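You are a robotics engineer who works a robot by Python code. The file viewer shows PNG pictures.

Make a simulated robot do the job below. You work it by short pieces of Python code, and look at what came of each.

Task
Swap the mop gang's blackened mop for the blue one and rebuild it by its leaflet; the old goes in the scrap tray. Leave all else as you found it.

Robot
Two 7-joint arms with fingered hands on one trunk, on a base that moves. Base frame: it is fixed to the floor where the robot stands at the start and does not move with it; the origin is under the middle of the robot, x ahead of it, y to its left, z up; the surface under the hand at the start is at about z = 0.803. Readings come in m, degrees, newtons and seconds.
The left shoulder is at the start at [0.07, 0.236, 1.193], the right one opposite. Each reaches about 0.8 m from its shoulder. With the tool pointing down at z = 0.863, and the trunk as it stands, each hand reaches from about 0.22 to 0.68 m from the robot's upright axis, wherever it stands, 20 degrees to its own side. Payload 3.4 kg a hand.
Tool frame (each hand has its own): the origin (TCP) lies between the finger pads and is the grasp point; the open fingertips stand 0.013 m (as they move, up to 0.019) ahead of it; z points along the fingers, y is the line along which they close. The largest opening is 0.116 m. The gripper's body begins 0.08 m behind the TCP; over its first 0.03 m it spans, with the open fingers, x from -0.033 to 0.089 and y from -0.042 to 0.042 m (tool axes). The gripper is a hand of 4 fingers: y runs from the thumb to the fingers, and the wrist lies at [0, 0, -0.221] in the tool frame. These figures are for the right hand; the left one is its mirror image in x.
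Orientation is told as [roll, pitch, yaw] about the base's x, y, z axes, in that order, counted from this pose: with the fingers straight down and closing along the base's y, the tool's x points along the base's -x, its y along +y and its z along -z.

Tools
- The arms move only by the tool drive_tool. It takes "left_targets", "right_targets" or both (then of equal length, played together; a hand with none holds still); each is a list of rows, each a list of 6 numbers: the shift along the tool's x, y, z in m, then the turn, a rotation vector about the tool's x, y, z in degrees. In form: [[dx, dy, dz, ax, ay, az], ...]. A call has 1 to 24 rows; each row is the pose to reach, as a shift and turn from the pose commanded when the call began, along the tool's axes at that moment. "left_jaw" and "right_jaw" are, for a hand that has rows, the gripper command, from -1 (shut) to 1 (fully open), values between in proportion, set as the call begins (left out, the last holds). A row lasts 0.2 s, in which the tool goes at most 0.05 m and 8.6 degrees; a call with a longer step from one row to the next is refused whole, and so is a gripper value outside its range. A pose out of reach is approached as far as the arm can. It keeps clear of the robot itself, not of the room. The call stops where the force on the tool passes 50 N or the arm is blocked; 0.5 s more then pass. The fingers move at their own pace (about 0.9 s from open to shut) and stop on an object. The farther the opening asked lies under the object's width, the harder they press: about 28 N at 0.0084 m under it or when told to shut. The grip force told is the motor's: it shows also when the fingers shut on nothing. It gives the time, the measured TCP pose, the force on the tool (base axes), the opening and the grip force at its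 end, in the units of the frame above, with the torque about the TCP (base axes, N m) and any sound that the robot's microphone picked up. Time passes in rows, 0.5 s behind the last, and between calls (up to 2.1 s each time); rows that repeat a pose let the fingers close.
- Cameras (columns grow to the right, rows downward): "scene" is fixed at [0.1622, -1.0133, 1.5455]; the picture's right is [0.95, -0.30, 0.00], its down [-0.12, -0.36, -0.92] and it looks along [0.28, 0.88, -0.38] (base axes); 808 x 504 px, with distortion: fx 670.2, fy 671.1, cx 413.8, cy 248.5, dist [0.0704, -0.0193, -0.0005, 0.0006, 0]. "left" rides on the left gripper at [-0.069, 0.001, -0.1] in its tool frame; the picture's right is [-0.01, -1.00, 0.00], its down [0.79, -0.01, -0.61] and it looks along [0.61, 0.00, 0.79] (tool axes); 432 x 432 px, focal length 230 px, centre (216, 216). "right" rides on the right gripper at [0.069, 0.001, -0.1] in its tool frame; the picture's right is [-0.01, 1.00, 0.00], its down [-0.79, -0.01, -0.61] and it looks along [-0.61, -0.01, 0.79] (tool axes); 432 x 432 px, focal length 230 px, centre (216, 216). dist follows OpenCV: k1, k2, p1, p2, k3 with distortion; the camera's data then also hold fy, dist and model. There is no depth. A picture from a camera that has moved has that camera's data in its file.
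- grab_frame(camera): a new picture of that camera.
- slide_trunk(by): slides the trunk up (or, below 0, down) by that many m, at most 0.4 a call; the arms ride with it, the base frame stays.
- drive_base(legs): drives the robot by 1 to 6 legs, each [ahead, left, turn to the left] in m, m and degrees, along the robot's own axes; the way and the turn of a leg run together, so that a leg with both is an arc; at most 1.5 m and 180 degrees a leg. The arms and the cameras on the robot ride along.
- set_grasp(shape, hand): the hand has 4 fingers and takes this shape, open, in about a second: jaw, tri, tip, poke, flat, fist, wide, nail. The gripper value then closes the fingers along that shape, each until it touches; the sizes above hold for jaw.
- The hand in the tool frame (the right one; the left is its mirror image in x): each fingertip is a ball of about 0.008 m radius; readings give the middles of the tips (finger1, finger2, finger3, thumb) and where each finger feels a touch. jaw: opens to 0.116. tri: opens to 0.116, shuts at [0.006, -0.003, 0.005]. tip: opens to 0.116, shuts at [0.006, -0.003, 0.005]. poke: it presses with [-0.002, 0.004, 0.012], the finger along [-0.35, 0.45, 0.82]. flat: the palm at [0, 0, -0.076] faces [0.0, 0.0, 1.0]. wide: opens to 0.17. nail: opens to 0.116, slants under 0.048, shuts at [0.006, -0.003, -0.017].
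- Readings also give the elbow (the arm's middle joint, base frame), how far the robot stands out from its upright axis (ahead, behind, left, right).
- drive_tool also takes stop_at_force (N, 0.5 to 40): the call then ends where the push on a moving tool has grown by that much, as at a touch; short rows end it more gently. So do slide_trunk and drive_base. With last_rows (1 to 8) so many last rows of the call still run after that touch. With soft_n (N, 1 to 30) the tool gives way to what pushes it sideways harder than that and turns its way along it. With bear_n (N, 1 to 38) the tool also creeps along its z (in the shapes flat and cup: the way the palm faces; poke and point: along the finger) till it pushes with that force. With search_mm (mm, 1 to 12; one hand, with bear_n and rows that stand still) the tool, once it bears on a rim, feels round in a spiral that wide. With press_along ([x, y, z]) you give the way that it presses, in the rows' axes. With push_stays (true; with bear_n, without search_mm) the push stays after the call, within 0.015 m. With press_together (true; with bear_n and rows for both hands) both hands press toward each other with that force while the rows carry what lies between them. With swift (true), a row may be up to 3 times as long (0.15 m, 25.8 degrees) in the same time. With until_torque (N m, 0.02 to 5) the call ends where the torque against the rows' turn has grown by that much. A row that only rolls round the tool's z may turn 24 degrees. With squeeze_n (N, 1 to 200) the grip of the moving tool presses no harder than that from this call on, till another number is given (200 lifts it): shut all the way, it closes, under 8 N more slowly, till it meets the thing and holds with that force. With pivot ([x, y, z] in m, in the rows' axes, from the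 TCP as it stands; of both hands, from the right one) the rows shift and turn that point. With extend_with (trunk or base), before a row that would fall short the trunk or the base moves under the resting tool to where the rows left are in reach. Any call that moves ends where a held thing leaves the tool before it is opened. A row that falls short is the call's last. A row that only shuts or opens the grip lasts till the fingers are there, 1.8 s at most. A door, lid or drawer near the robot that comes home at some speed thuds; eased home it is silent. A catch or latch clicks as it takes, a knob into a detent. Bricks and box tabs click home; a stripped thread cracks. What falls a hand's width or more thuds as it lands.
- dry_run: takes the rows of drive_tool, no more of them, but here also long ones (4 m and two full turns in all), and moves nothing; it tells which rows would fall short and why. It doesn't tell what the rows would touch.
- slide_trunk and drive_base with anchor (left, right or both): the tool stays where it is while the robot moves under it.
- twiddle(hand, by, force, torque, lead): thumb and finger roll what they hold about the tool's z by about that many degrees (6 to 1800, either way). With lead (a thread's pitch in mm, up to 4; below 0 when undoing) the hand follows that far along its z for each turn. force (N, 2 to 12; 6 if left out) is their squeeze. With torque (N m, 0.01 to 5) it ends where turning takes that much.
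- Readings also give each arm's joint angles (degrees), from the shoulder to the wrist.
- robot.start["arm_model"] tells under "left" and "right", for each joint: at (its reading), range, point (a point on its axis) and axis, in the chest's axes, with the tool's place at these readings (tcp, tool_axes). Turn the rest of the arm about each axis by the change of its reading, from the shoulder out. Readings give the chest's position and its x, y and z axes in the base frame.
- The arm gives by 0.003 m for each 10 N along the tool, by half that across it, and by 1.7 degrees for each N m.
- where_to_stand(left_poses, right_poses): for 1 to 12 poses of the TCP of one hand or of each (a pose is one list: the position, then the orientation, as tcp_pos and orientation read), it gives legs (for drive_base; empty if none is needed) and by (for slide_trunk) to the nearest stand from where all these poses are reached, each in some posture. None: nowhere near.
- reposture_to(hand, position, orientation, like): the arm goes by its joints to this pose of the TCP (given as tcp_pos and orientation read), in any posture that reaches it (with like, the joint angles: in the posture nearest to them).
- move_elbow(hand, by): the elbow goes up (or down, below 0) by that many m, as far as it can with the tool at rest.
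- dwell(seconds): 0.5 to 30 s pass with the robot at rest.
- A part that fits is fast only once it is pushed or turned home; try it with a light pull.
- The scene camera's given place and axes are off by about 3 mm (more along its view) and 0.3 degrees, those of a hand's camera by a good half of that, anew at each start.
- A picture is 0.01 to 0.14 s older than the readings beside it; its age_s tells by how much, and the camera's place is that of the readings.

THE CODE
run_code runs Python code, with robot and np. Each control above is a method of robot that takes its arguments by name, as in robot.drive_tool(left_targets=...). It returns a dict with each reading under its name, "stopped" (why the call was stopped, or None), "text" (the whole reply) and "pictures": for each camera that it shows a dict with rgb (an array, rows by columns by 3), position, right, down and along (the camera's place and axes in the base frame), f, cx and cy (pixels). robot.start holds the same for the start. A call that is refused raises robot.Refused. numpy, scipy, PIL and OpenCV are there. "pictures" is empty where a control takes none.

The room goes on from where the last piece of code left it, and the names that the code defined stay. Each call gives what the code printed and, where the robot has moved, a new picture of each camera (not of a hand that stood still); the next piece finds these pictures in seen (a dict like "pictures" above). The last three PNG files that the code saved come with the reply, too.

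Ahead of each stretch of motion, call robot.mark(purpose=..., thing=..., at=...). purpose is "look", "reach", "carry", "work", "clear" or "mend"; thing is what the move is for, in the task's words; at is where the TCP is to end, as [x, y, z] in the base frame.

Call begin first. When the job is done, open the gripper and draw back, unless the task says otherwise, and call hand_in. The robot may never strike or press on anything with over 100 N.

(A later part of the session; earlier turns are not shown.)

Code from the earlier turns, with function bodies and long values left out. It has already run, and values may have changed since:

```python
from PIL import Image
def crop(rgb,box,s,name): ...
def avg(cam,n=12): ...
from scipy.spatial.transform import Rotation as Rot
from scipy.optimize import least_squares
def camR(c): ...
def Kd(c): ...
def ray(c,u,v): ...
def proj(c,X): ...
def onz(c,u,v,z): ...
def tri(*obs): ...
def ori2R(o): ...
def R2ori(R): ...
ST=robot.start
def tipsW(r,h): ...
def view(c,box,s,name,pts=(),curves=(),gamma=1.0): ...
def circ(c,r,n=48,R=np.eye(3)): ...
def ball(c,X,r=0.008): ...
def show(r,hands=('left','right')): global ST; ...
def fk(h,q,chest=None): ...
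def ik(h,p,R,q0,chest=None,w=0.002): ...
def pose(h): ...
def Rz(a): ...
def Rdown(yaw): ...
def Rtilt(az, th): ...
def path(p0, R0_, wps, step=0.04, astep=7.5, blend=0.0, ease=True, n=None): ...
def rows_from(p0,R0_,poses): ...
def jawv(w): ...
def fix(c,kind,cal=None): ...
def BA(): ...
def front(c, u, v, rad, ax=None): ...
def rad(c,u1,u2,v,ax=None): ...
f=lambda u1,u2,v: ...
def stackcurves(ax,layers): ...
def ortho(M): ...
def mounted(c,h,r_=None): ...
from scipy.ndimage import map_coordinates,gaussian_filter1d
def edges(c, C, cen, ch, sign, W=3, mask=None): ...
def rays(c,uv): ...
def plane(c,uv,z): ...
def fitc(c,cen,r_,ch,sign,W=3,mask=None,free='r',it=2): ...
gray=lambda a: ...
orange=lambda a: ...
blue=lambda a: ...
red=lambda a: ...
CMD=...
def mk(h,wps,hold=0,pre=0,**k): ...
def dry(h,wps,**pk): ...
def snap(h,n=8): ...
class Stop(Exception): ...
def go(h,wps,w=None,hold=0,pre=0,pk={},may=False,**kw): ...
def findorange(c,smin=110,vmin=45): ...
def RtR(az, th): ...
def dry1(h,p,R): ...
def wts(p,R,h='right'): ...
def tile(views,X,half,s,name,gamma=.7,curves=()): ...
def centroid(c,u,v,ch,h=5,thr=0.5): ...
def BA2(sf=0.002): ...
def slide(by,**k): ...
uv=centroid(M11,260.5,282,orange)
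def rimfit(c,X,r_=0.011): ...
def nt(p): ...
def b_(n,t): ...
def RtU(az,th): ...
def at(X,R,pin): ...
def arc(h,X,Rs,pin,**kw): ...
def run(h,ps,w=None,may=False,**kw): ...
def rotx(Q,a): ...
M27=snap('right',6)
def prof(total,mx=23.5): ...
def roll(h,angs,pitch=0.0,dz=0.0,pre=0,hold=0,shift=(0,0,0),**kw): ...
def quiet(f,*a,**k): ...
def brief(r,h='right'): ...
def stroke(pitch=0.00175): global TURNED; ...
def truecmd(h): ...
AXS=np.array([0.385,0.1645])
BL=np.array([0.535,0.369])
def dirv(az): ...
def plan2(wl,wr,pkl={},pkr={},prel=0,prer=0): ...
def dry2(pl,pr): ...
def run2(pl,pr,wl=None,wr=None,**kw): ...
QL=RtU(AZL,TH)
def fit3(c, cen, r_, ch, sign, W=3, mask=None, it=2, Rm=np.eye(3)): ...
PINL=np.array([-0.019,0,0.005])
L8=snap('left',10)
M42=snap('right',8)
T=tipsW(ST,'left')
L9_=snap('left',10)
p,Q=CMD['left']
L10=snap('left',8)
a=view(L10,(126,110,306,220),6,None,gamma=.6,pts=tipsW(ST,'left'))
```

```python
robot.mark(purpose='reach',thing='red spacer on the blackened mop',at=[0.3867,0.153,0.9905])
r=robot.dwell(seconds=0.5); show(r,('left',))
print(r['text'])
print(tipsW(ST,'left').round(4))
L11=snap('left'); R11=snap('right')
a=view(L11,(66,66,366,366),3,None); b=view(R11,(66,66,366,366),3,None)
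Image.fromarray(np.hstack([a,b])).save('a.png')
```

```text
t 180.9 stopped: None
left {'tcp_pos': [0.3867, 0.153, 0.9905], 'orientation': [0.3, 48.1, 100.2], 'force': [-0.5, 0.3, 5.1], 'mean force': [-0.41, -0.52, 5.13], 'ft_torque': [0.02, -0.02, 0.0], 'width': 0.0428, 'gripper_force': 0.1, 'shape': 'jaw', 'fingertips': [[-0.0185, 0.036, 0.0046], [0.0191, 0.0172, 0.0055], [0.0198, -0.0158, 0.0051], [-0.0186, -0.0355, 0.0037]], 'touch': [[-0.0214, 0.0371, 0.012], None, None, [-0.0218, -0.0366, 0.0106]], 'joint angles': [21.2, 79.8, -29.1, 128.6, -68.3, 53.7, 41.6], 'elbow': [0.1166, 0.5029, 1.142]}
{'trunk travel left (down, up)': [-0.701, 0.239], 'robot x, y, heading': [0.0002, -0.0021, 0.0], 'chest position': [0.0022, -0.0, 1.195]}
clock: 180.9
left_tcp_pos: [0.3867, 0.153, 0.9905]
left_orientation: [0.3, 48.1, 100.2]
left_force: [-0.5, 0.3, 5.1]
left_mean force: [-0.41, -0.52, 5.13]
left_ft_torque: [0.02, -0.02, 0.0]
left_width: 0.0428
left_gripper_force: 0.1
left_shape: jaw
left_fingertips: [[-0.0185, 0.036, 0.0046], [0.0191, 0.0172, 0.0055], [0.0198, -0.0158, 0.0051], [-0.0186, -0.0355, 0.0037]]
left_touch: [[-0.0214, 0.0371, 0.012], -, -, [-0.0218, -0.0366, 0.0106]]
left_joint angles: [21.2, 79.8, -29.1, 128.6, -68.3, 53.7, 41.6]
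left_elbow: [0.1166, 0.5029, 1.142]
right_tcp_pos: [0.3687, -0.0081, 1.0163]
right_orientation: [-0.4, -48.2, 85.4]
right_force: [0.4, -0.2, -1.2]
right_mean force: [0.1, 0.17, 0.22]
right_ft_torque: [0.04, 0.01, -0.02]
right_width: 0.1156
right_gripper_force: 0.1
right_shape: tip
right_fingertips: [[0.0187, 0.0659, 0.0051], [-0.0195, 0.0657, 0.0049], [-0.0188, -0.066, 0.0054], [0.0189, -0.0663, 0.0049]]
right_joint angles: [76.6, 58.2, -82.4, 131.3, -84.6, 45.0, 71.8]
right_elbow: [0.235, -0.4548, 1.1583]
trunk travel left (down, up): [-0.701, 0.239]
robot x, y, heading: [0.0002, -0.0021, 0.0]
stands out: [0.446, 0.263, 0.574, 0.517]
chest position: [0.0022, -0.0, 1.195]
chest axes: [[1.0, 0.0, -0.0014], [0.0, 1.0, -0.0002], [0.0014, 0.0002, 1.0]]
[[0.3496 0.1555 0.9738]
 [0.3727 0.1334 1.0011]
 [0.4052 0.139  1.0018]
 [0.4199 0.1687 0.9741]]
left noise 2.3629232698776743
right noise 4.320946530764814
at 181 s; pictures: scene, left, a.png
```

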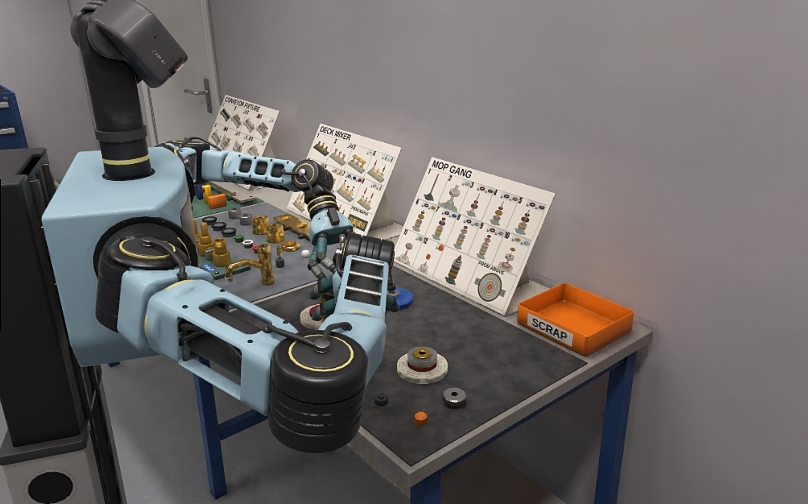

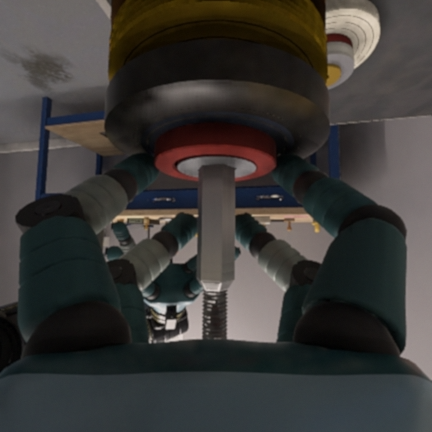

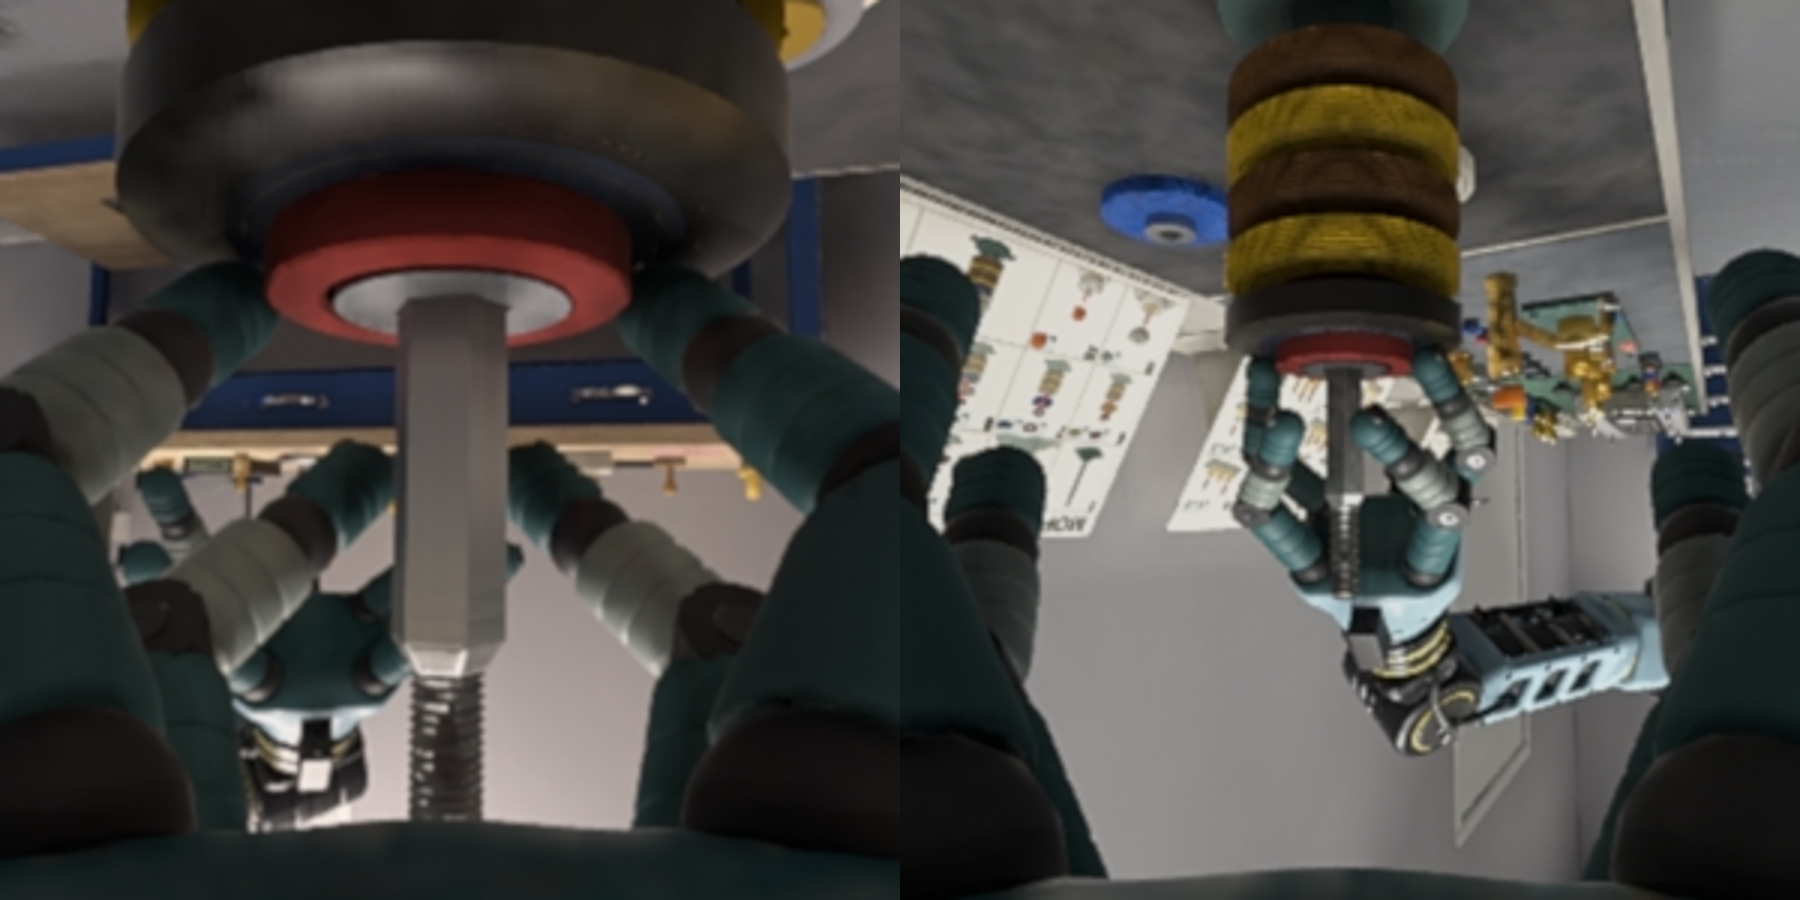

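```python
p,Q=CMD['left']; print(p)
r=go('left',[(p+[0,0,0.0006],Q)],w=0,hold=3,squeeze_n=4)
print(tipsW(ST,'left').round(4))
L11=snap('left'); R11=snap('right')
a=view(L11,(116,66,316,266),4,None); b=view(R11,(116,116,316,316),4,None)
Image.fromarray(np.hstack([a,b])).save('a.png')
```

```text
[0.3861 0.1555 0.9904]
4 rows
t 182.0 stopped: None
left {'tcp_pos': [0.3874, 0.1536, 0.9905], 'orientation': [0.2, 48.1, 100.2], 'force': [0.1, -0.9, 4.9], 'mean force': [0.13, -0.73, 4.79], 'ft_torque': [0.05, -0.02, 0.01], 'width': 0.0355, 'gripper_force': 3.9, 'shape': 'jaw', 'fingertips': [[-0.0192, 0.0347, 0.0049], [0.0189, 0.007, 0.0038], [0.0182, -0.006, 0.0041], [-0.0178, -0.0351, 0.0053]], 'touch': [[-0.021, 0.0319, 0.0081], None, None, [-0.021, -0.0334, 0.0084]], 'joint angles': [21.1, 79.9, -29.1, 128.6, -68.2, 53.6, 41.4], 'elbow': [0.1177, 0.5047, 1.1439]}
{"left joints allow a turn about the tool's z of": [220.0, -130.0], 'trunk travel left (down, up)': [-0.701, 0.239], 'robot x, y, heading': [0.0002, -0.0021, 0.0], 'chest position': [0.0025, 0.0001, 1.195]}
  off command, mm [ 1.3 -1.9 -0.5]
[[0.3516 0.1566 0.973 ]
 [0.3832 0.1372 1.002 ]
 [0.396  0.1397 1.0013]
 [0.4205 0.1675 0.9736]]
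left noise 3.323018059970359
right noise 2.6525570858209515
at 182 s; pictures: scene, left, a.png
```

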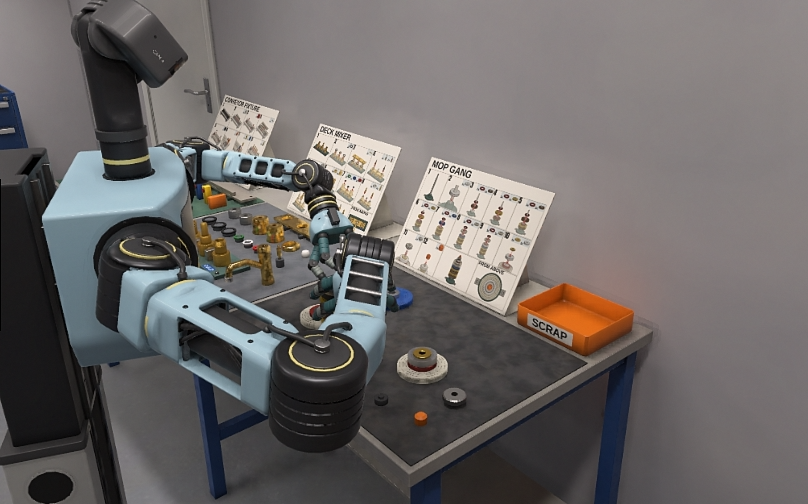

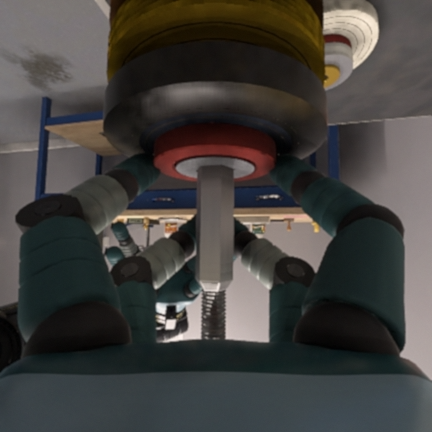

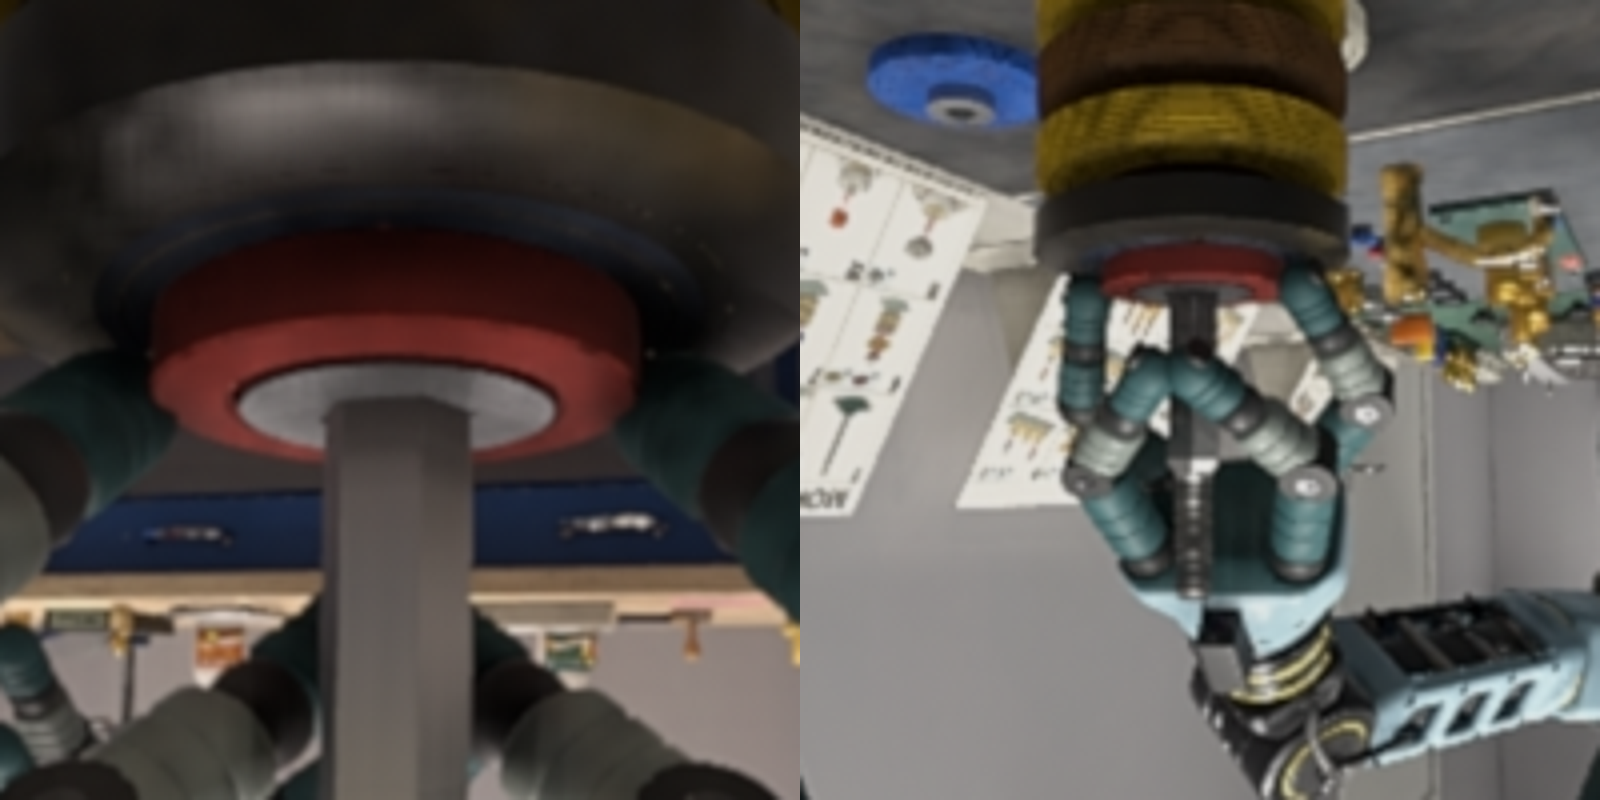

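```python
robot.mark(purpose='carry',thing='red spacer of the blackened mop',at=[0.535,0.369,0.85])
p,Q=CMD['left']
r=run('left',[(p+[0,0,0.003],Q),(p+[0,0,0.008],Q),(p+[0,0,0.015],Q)],may=True)
print(tipsW(ST,'left').round(4))
L12=snap('left'); R12=snap('right')
a=view(L12,(116,66,316,266),4,None); b=view(R12,(116,116,316,316),4,None)
Image.fromarray(np.hstack([a,b])).save('a.png')
```

```text
3 rows
t 183.1 stopped: None
left {'tcp_pos': [0.3867, 0.1552, 1.0031], 'orientation': [0.4, 48.0, 100.2], 'force': [-0.7, -0.9, 0.6], 'ft_torque': [0.02, 0.03, 0.0], 'width': 0.0353, 'gripper_force': 2.8, 'shape': 'jaw', 'fingertips': [[-0.0192, 0.0347, 0.0049], [0.0189, 0.007, 0.0038], [0.0182, -0.006, 0.0041], [-0.0189, -0.0351, 0.0043]], 'touch': [[-0.0187, 0.029, 0.0038], None, None, [-0.019, -0.0293, 0.0039]], 'joint angles': [22.5, 80.3, -28.0, 129.1, -67.1, 55.0, 42.9], 'elbow': [0.1166, 0.5044, 1.1493]}
{"left joints allow a turn about the tool's z of": [220.0, -130.0], 'trunk travel left (down, up)': [-0.701, 0.239], 'robot x, y, heading': [0.0002, -0.0021, 0.0], 'chest position': [0.0026, 0.001, 1.1946]}
  off command, mm [ 0.6 -0.3 -2.9]
[[0.3509 0.1583 0.9857]
 [0.3825 0.1388 1.0146]
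 [0.3953 0.1412 1.0139]
 [0.4196 0.1705 0.986 ]]
left noise 3.485768584222743
right noise 4.685497231604737
at 183 s; pictures: scene, left, a.png
```

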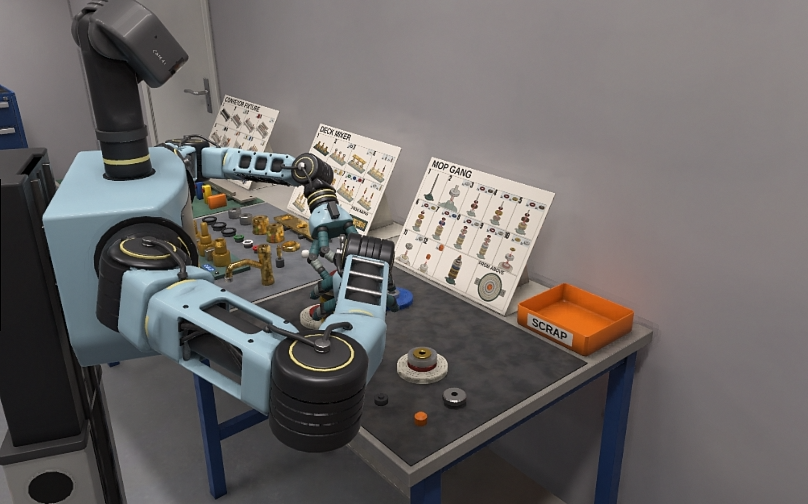

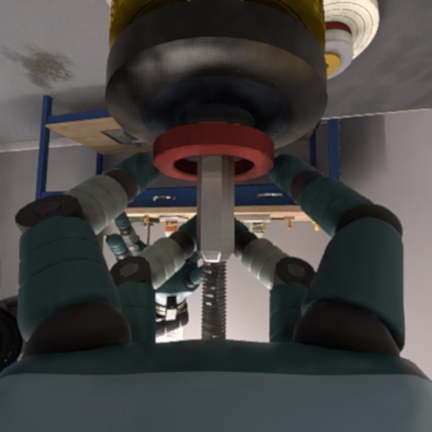

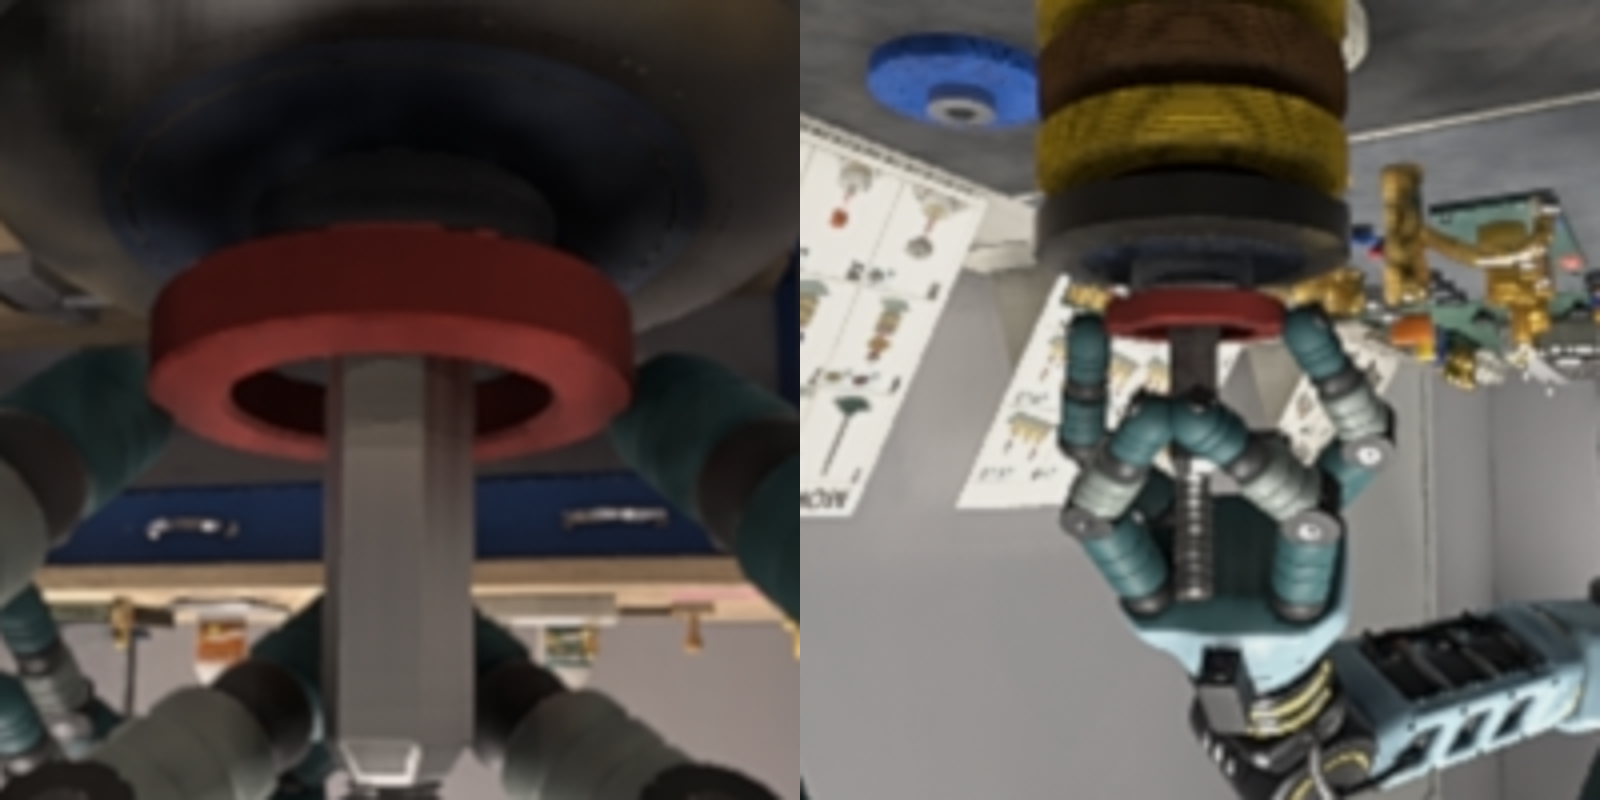

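```python
print(PINL, BL)
for az in (-20,-30,-40,-50,-60):
    p,R=at([BL[0],BL[1],0.83],RtU(az,48),PINL); print(az,dry1('left',p,R)[:200])
```

```text
[-0.019  0.     0.005] [0.535 0.369]
-20 every row is in reach
left fingertips at the last pose, as now bent (base frame): [[0.525, 0.336, 0.83], [0.558, 0.354, 0.859], [0.563, 0.366, 0.859], [0.549, 0.402, 0.83]]
-30 every row is in reach
left fingertips at the last pose, as now bent (base frame): [[0.52, 0.339, 0.83], [0.555, 0.351, 0.859], [0.562, 0.362, 0.859], [0.555, 0.4, 0.83]]
-40 every row is in reach
left fingertips at the last pose, as now bent (base frame): [[0.515, 0.342, 0.83], [0.552, 0.348, 0.859], [0.56, 0.358, 0.859], [0.56, 0.396, 0.83]]
-50 every row is in reach
left fingertips at the last pose, as now bent (base frame): [[0.511, 0.347, 0.83], [0.548, 0.346, 0.859], [0.558, 0.354, 0.859], [0.564, 0.392, 0.83]]
-60 every row is in reach
left fingertips at the last pose, as now bent (base frame): [[0.507, 0.352, 0.83], [0.544, 0.344, 0.859], [0.555, 0.351, 0.859], [0.568, 0.387, 0.83]]
at 183 s; pictures: scene
```

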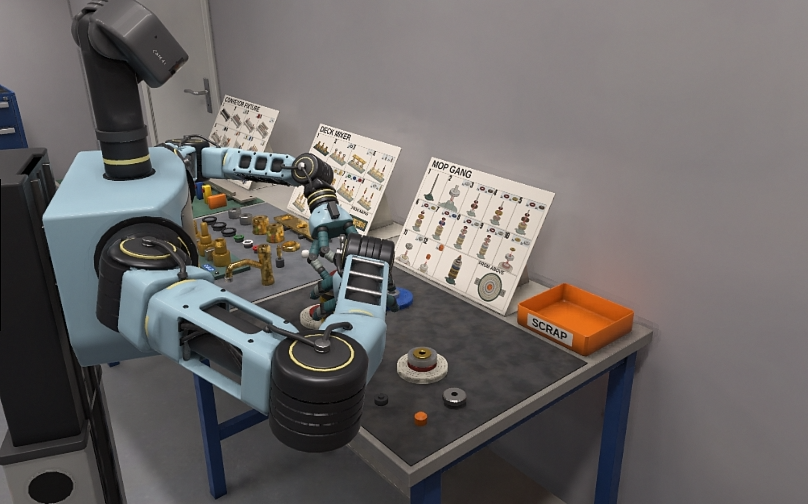

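```python
def cres(c,e,C):
    P=proj(c,C); n=len(P); D=e[:,None,:]-P[None]; k=np.argmin((D**2).sum(2),1); t=P[(k+1)%n]-P[k-1]; t/=np.linalg.norm(t,axis=1)[:,None]
    d=e-P[k]; return d[:,0]*t[:,1]-d[:,1]*t[:,0]
def arcmask(c,cen,r_,a0,a1,Rm=np.eye(3),n=160):
    # indices of the circle whose angle from the direction toward the camera lies (in size) between a0 and a1
    C=circ(cen,r_,n,Rm); v=C-cen; w=c['position']-cen; nz=Rm[:,2]; w=w-nz*(w@nz); w/=np.linalg.norm(w)
    a=np.degrees(np.arccos(np.clip(v@w/r_,-1,1))); return C,(a>=a0)&(a<=a1)
def arcedges(c,cen,r_,ch,sign,a0,a1,W=3,Rm=np.eye(3),mask=None):
    C,m=arcmask(c,cen,r_,a0,a1,Rm); P=proj(c,C); ok={tuple(q) for q in P[m]}
    return edges(c,C,cen,ch,sign,W,lambda a:tuple(a) in ok and (mask is None or mask(a)))
def multifit(c,cen,specs,tilt=False,W=3,it=3,fixz=False,freer=(),freez=(),t0=(0,0)):
    # specs: [r,dz,ch,sign,a0,a1,mask]
    cen=np.array(cen,float); specs=[list(s) for s in specs]; tl=np.array(t0,float)
    for _ in range(it):
        Rm=Rot.from_rotvec([*tl,0]).as_matrix()
        E=[arcedges(c,cen+Rm[:,2]*s[1],s[0],s[2],s[3],s[4],s[5],W,Rm,s[6]) for s in specs]
        def un(x):
            cc=x[:3].copy()
            if fixz: cc[2]=cen[2]
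            rs=[s[0] for s in specs]; zs=[s[1] for s in specs]
            for j,i in enumerate(freer): rs[i]=x[5+j]
            for j,i in enumerate(freez): zs[i]=x[5+len(freer)+j]
            return cc,(x[3:5] if tilt else tl),rs,zs
        def f(x):
            cc,t,rs,zs=un(x); Rm=Rot.from_rotvec([*t,0]).as_matrix()
            return np.concatenate([cres(c,e,circ(cc+Rm[:,2]*z,r_,360,Rm)) for e,r_,z in zip(E,rs,zs) if len(e)])
        x0=np.r_[cen,tl,[specs[i][0] for i in freer],[specs[i][1] for i in freez]]
        s=least_squares(lambda d:f(x0+d*1e-3),np.zeros(len(x0)),loss='cauchy',f_scale=0.4,diff_step=None,jac='3-point')
        cen,tl,rs,zs=un(x0+s.x*1e-3)
        for sp,r_,z in zip(specs,rs,zs): sp[0]=r_; sp[1]=z
        W=2
    Rm=Rot.from_rotvec([*tl,0]).as_matrix()
    return dict(cen=cen,tilt=np.degrees(tl),r=np.round(rs,5),dz=np.round(zs,5),n=[len(e) for e in E],med=round(float(np.median(abs(s.fun))),2),curves=[circ(cen+Rm[:,2]*z,r_,60,Rm) for r_,z in zip(rs,zs)],E=E)
def pf(F): print({k:(np.round(v,5) if isinstance(v,np.ndarray) else v) for k,v in F.items() if k not in('curves','E')})
Rch=lambda a:a[...,0]
noshaft=lambda a:not(193<a[0]<238 and a[1]>160)
SP=[[0.0285,0,Rch,-1,0,70,None],[0.0285,-0.008,red,-1,0,75,None],[0.0285,0,red,-1,115,160,noshaft],[0.0195,0,red,1,0,150,noshaft]]
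F1=multifit(L11,[0.385,0.1645,0.974],SP,W=4,freer=(3,),freez=(1,)); pf(F1)
F2=multifit(L12,F1['cen']+[0,0,0.0125],SP,W=4,freer=(3,),freez=(1,)); pf(F2)
for c,F in((L11,F1),(L12,F2)):
    p,Q=c['tcp']; print((Q.T@(F['cen']-p)).round(4))
a=view(L11,(136,86,296,206),6,None,curves=F1['curves']); b=view(L12,(136,86,296,206),6,None,curves=F2['curves'])
Image.fromarray(np.hstack([a,b])).save('a.png')
```

```text
{'cen': array([0.3842, 0.1668, 0.9749]), 'tilt': array([0., 0.]), 'r': array([0.0285, 0.0285, 0.0285, 0.019 ]), 'dz': array([ 0.    , -0.0081,  0.    ,  0.    ]), 'n': [62, 66, 33, 125], 'med': 0.32}
{'cen': array([0.3832, 0.1678, 0.9869]), 'tilt': array([0., 0.]), 'r': array([0.0285, 0.0285, 0.0285, 0.0189]), 'dz': array([ 0.    , -0.0081,  0.    ,  0.    ]), 'n': [62, 67, 33, 124], 'med': 0.31}
[-0.0207  0.0008  0.0003]
[-0.0207  0.0012  0.0012]
at 183 s; pictures: a.png
```

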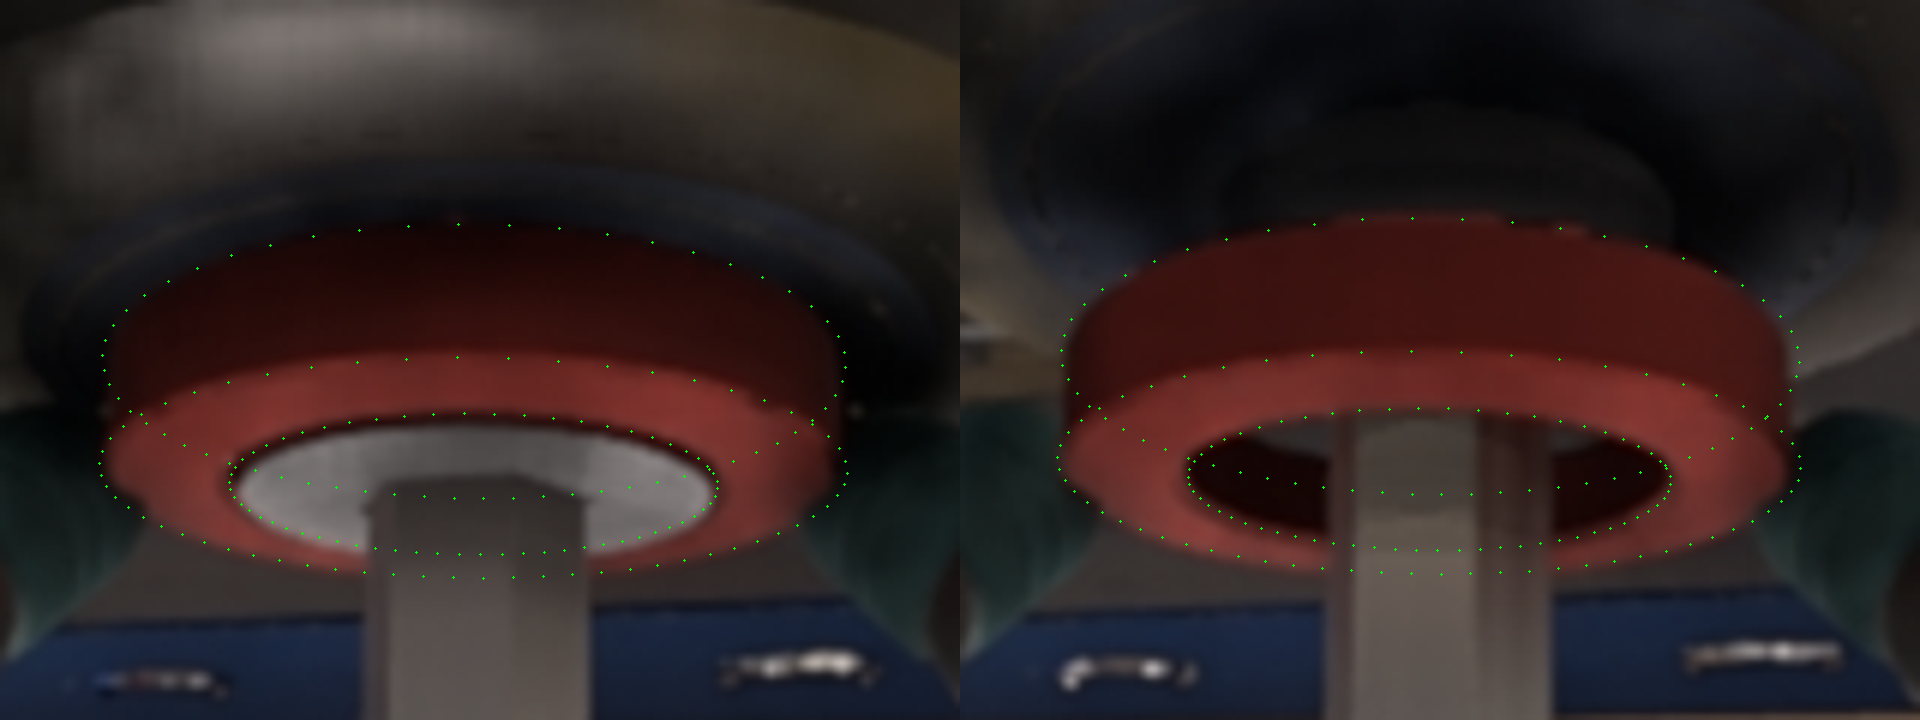

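```python
SP=[[0.0285,0,Rch,-1,0,75,None],[0.0285,-0.008,red,-1,0,88,None],[0.0285,0,red,-1,80,100,None],[0.0285,0,red,-1,125,160,noshaft],[0.019,0,red,1,0,150,noshaft]]
F1=multifit(L11,[0.385,0.1645,0.974],SP,W=4,freer=(4,),freez=(1,),tilt=True); pf(F1)
F2=multifit(L12,F1['cen']+[0,0,0.0125],SP,W=4,freer=(4,),freez=(1,),tilt=True); pf(F2)
for c,F in((L11,F1),(L12,F2)):
    p,Q=c['tcp']; print((Q.T@(F['cen']-p)).round(4))
H=multifit(L11,F1['cen'],[[0.0175,0,lambda a:a[...,2],-1,0,140,noshaft]],W=3,freer=(0,),fixz=True,t0=np.radians(F1['tilt'])); pf(H)
a=view(L11,(136,86,296,206),6,None,curves=F1['curves']+H['curves']); b=view(L12,(136,86,296,206),6,None,curves=F2['curves'])
Image.fromarray(np.hstack([a,b])).save('a.png')
```

```text
{'cen': array([0.3844, 0.166 , 0.975 ]), 'tilt': array([-1.3332, -0.6536]), 'r': array([0.0285, 0.0285, 0.0285, 0.0285, 0.0191]), 'dz': array([ 0.    , -0.0081,  0.    ,  0.    ,  0.    ]), 'n': [66, 78, 18, 24, 125], 'med': 0.28}
{'cen': array([0.3834, 0.1652, 0.9863]), 'tilt': array([-1.0653,  0.0272]), 'r': array([0.0285, 0.0285, 0.0285, 0.0285, 0.019 ]), 'dz': array([ 0.    , -0.0085,  0.    ,  0.    ,  0.    ]), 'n': [67, 78, 18, 24, 123], 'med': 0.32}
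[-0.02    0.0007  0.0009]
[-0.0195  0.0014  0.0035]
{'cen': array([0.3848, 0.1641, 0.975 ]), 'tilt': array([-1.3332, -0.6536]), 'r': array([0.0187]), 'dz': array([0]), 'n': [123], 'med': 0.2}
at 183 s; pictures: a.png
```

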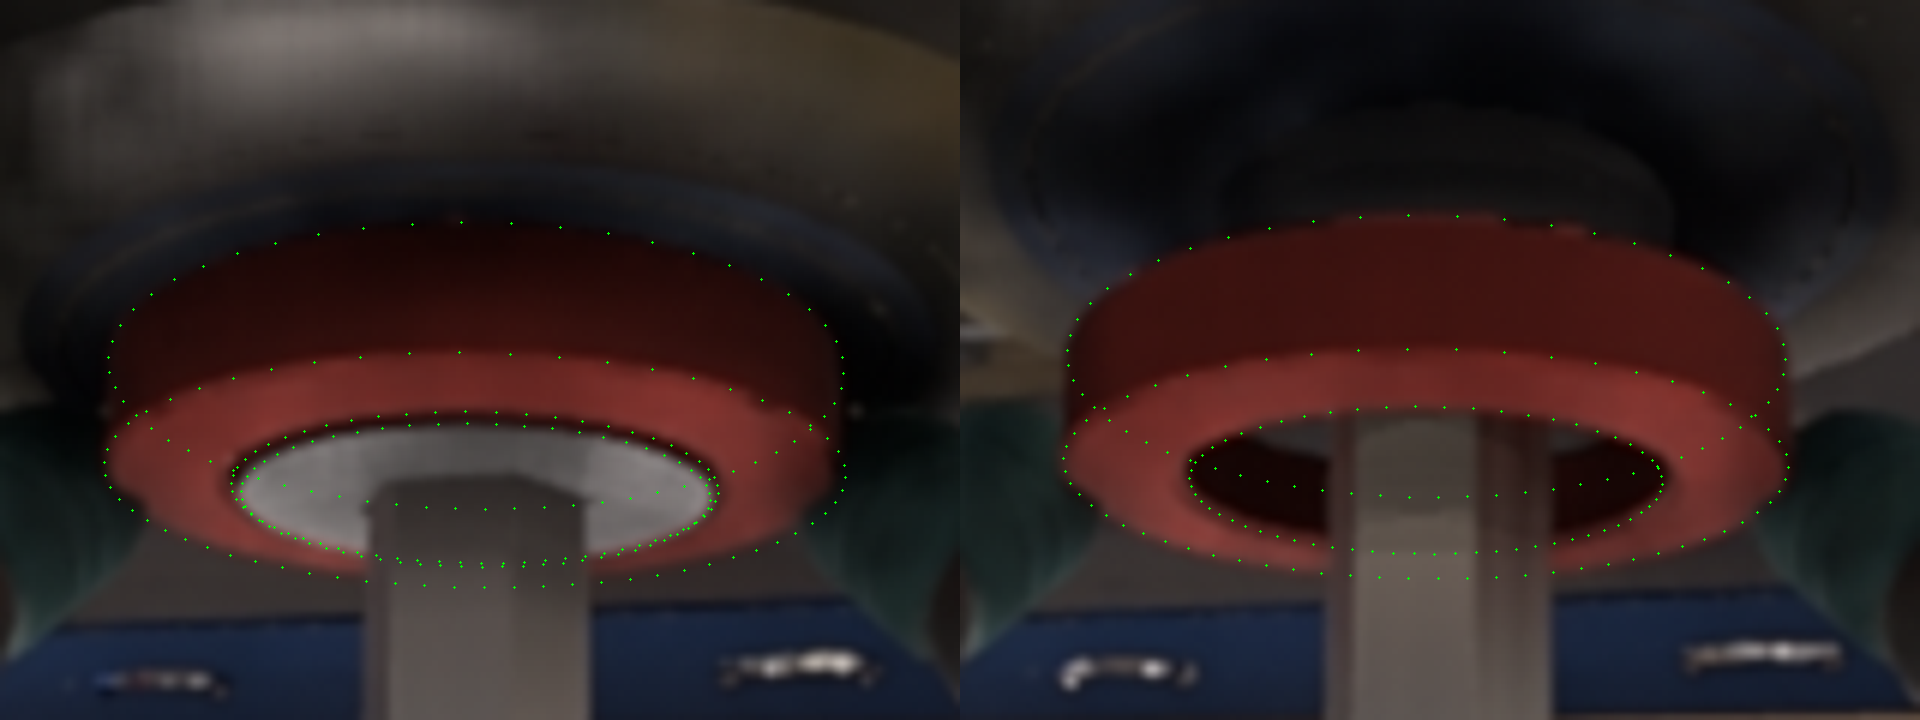

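```python
p,Q=CMD['left']
r=go('left',[(p+[0,0,0.075],Q)],pk=dict(step=0.025),may=True)
print(tipsW(ST,'left').round(4))
L13=snap('left')
a=view(L12,(136,86,296,206),6,None); b=view(L13,(136,86,296,206),6,None)
Image.fromarray(np.hstack([a,b])).save('a.png')
```

```text
4 rows
t 184.5 stopped: None
left {'tcp_pos': [0.3868, 0.1571, 1.0789], 'orientation': [0.4, 48.0, 100.2], 'force': [0.0, 0.1, -0.2], 'ft_torque': [-0.01, 0.01, 0.01], 'width': 0.0353, 'gripper_force': 3.4, 'shape': 'jaw', 'fingertips': [[-0.0192, 0.0347, 0.0049], [0.0189, 0.007, 0.0038], [0.0182, -0.006, 0.0041], [-0.0189, -0.0351, 0.0043]], 'touch': [[-0.0194, 0.029, 0.0047], None, None, [-0.019, -0.0288, 0.0036]], 'joint angles': [32.4, 79.2, -22.5, 129.1, -61.7, 64.9, 51.0], 'elbow': [0.1255, 0.5039, 1.1571]}
{"left joints allow a turn about the tool's z of": [230.0, -120.0], 'trunk travel left (down, up)': [-0.701, 0.239], 'robot x, y, heading': [0.0002, -0.0021, 0.0], 'chest position': [0.0026, 0.0011, 1.1946]}
  off command, mm [ 0.7  1.6 -2.1]
[[0.351  0.1602 1.0615]
 [0.3826 0.1407 1.0904]
 [0.3954 0.1431 1.0897]
 [0.4197 0.1724 1.0618]]
left noise 3.1243876426776755
at 185 s; pictures: scene, left, a.png
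```

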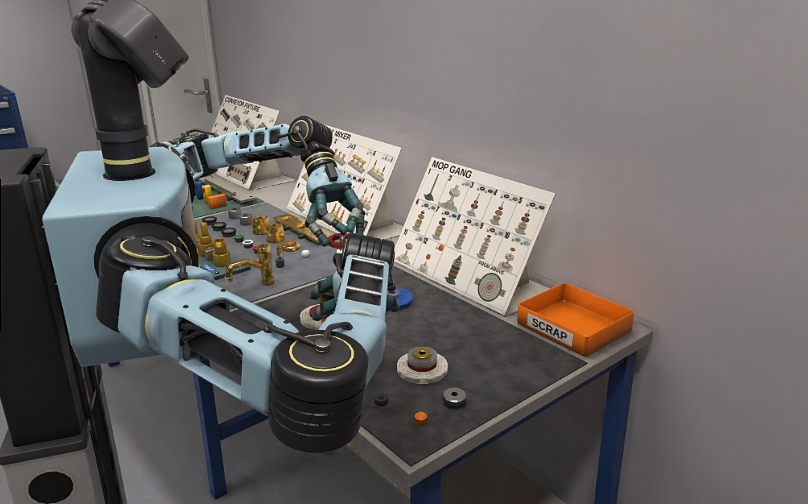

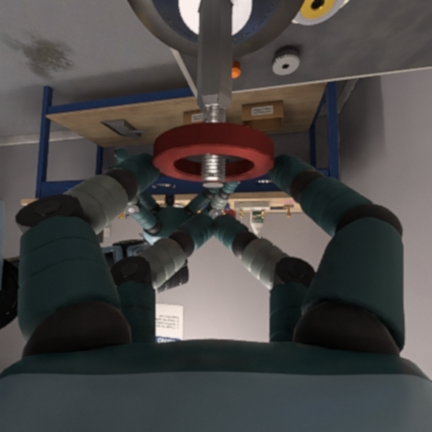

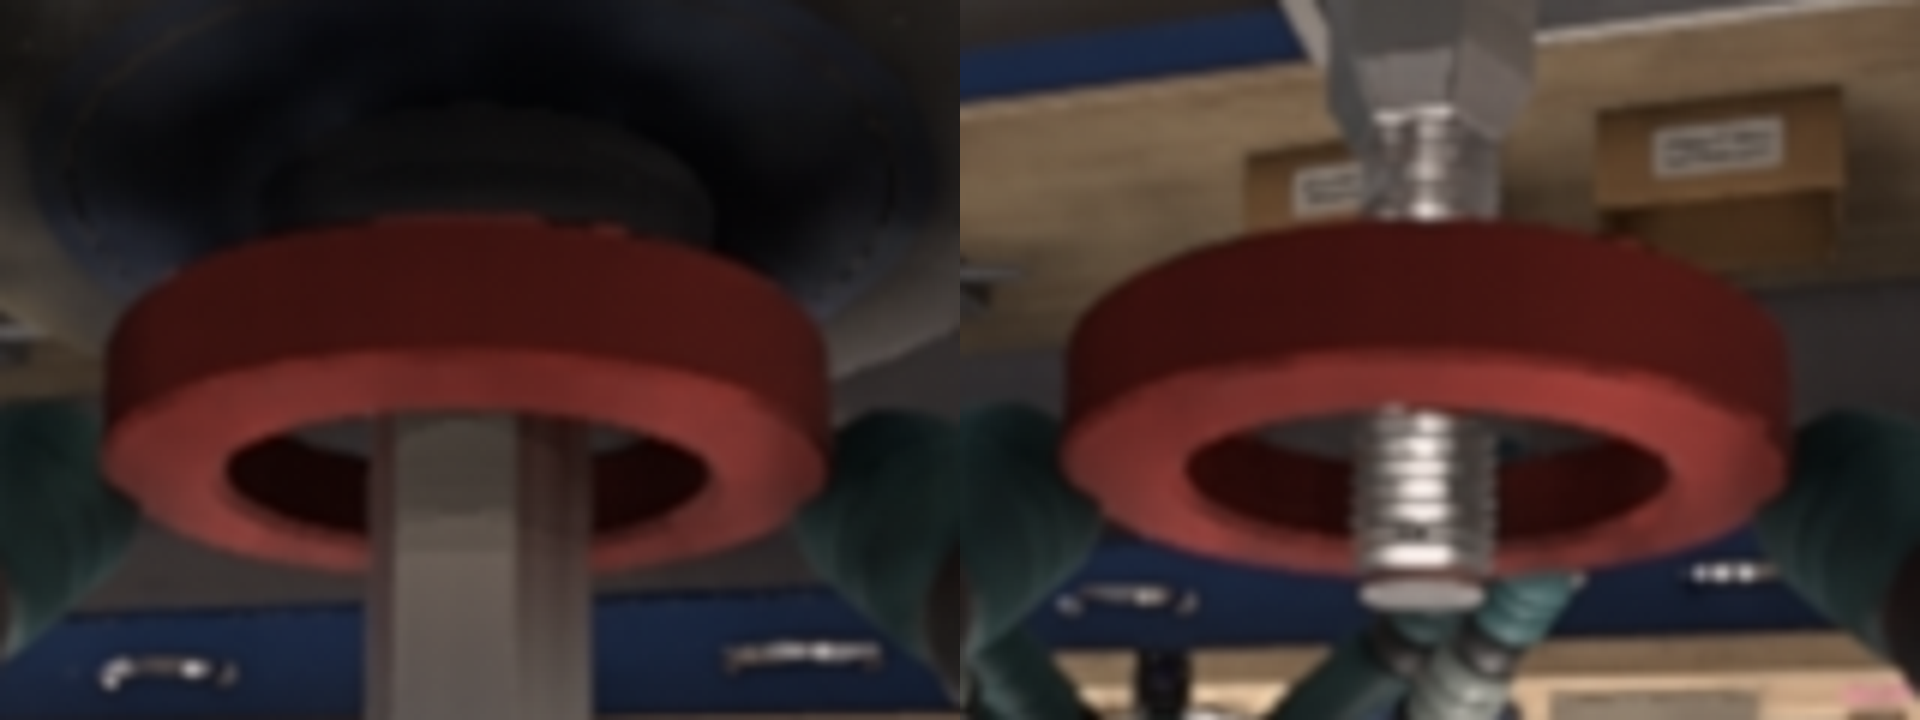

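```python
def hexprof(c,ax,z0,z1,half=0.014):
    w=np.array(ax)-c['position'][:2]; D=np.linalg.norm(w); w/=D; u=np.array([-w[1],w[0]])
    s=np.arange(-half,half,0.00005); I=gray(c['rgb'].astype(float)); out=[]
    for z in np.linspace(z0,z1,30):
        X=np.c_[np.array(ax)+s[:,None]*u,np.full(len(s),z)]; q=proj(c,X); out.append(map_coordinates(I,[q[:,1]-.5,q[:,0]-.5],order=1))
    return s,np.array(out),w,u,D
import matplotlib; matplotlib.use('Agg'); import matplotlib.pyplot as plt
fig,axs=plt.subplots(3,2,figsize=(14,9))
for k,(c,z0,z1) in enumerate(((L11,0.99,1.012),(L12,0.998,1.013),(L13,0.985,1.012))):
    s,Pm,w,u,D=hexprof(c,[0.3845,0.1645],z0,z1); m=Pm.mean(0); g=gaussian_filter1d(m,4,order=1)
    axs[k,0].imshow(Pm,extent=[s[0]*1e3,s[-1]*1e3,z1,z0],aspect='auto',cmap='gray'); axs[k,1].plot(s*1e3,g); axs[k,1].grid()
    from scipy.signal import find_peaks
    pk=find_peaks(abs(g),height=0.15,distance=10)[0]; print(D.round(4),np.degrees(np.arctan2(w[1],w[0])).round(2),(s[pk]*1e3).round(2),g[pk].round(2))
plt.savefig('a.png')
uv=np.array([(485,388),(546,437),(497,540),(398,588),(335,538),(380,440)])/14+[365,95]
for z in (0.828,):
    V=plane(M27,uv,z)[:,:2]; cB=V.mean(0); d=V-cB; print(cB,np.linalg.norm(d,axis=1).round(4),(np.degrees(np.arctan2(d[:,1],d[:,0]))%60).round(1))
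```

```text
Traceback (most recent call last):
  File "code84", line 7, in <module>
    import matplotlib; matplotlib.use('Agg'); import matplotlib.pyplot as plt
    ^^^^^^^^^^^^^^^^^
ModuleNotFoundError: No module named 'matplotlib'
at 185 s; pictures: none, as the robot has not moved
```

```python
from scipy.signal import find_peaks
ims=[]
for k,(c,z0,z1) in enumerate(((L11,0.99,1.012),(L12,0.998,1.013),(L13,0.985,1.012))):
    s,Pm,w,u,D=hexprof(c,[0.3845,0.1645],z0,z1); m=Pm.mean(0); g=gaussian_filter1d(m,4,order=1)
    ims.append(np.repeat(Pm,5,0))
    pk=find_peaks(abs(g),height=0.12,distance=10)[0]; print(D.round(4),np.degrees(np.arctan2(w[1],w[0])).round(2),(s[pk]*1e3).round(2),g[pk].round(2))
im=np.clip(np.vstack(ims)*1.8,0,255).astype(np.uint8); Image.fromarray(im).resize((1120,900)).save('a.png')
uv=np.array([(485,388),(546,437),(497,540),(398,588),(335,538),(380,440)])/14+[365,95]
for z in (0.828,):
    V=plane(M27,uv,z)[:,:2]; cB=V.mean(0); d=V-cB; print(cB,np.linalg.norm(d,axis=1).round(4),(np.degrees(np.arctan2(d[:,1],d[:,0]))%60).round(1))
view(M27,(365,95,432,162),14,'b.png')
```

```text
0.1093 -80.05 [-13.25 -10.6   -8.95  -8.    -6.65   9.35  10.75  12.15  13.5 ] [-0.26 -0.35  0.76 -0.14  1.92 -2.17  0.15  0.29  0.27]
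0.1109 -80.02 [-13.55 -10.25  -9.05  -8.2   -6.85   9.35  10.55  11.9   13.55] [-0.38 -0.57  0.46 -0.2   1.25 -1.06  0.3   0.29  0.22]
0.1128 -80.23 [-12.9  -11.75 -10.1   -8.85  -7.25   2.2    8.35  10.15  11.65] [ 0.22  0.27  0.17 -0.92 -0.46  0.16  1.31 -0.28 -0.38]
[0.5378 0.3705] [0.0097 0.0095 0.0095 0.0098 0.0095 0.0094] [32.6 33.5 29.9 33.9 31.4 31. ]
at 185 s; pictures: a.png, b.png
```

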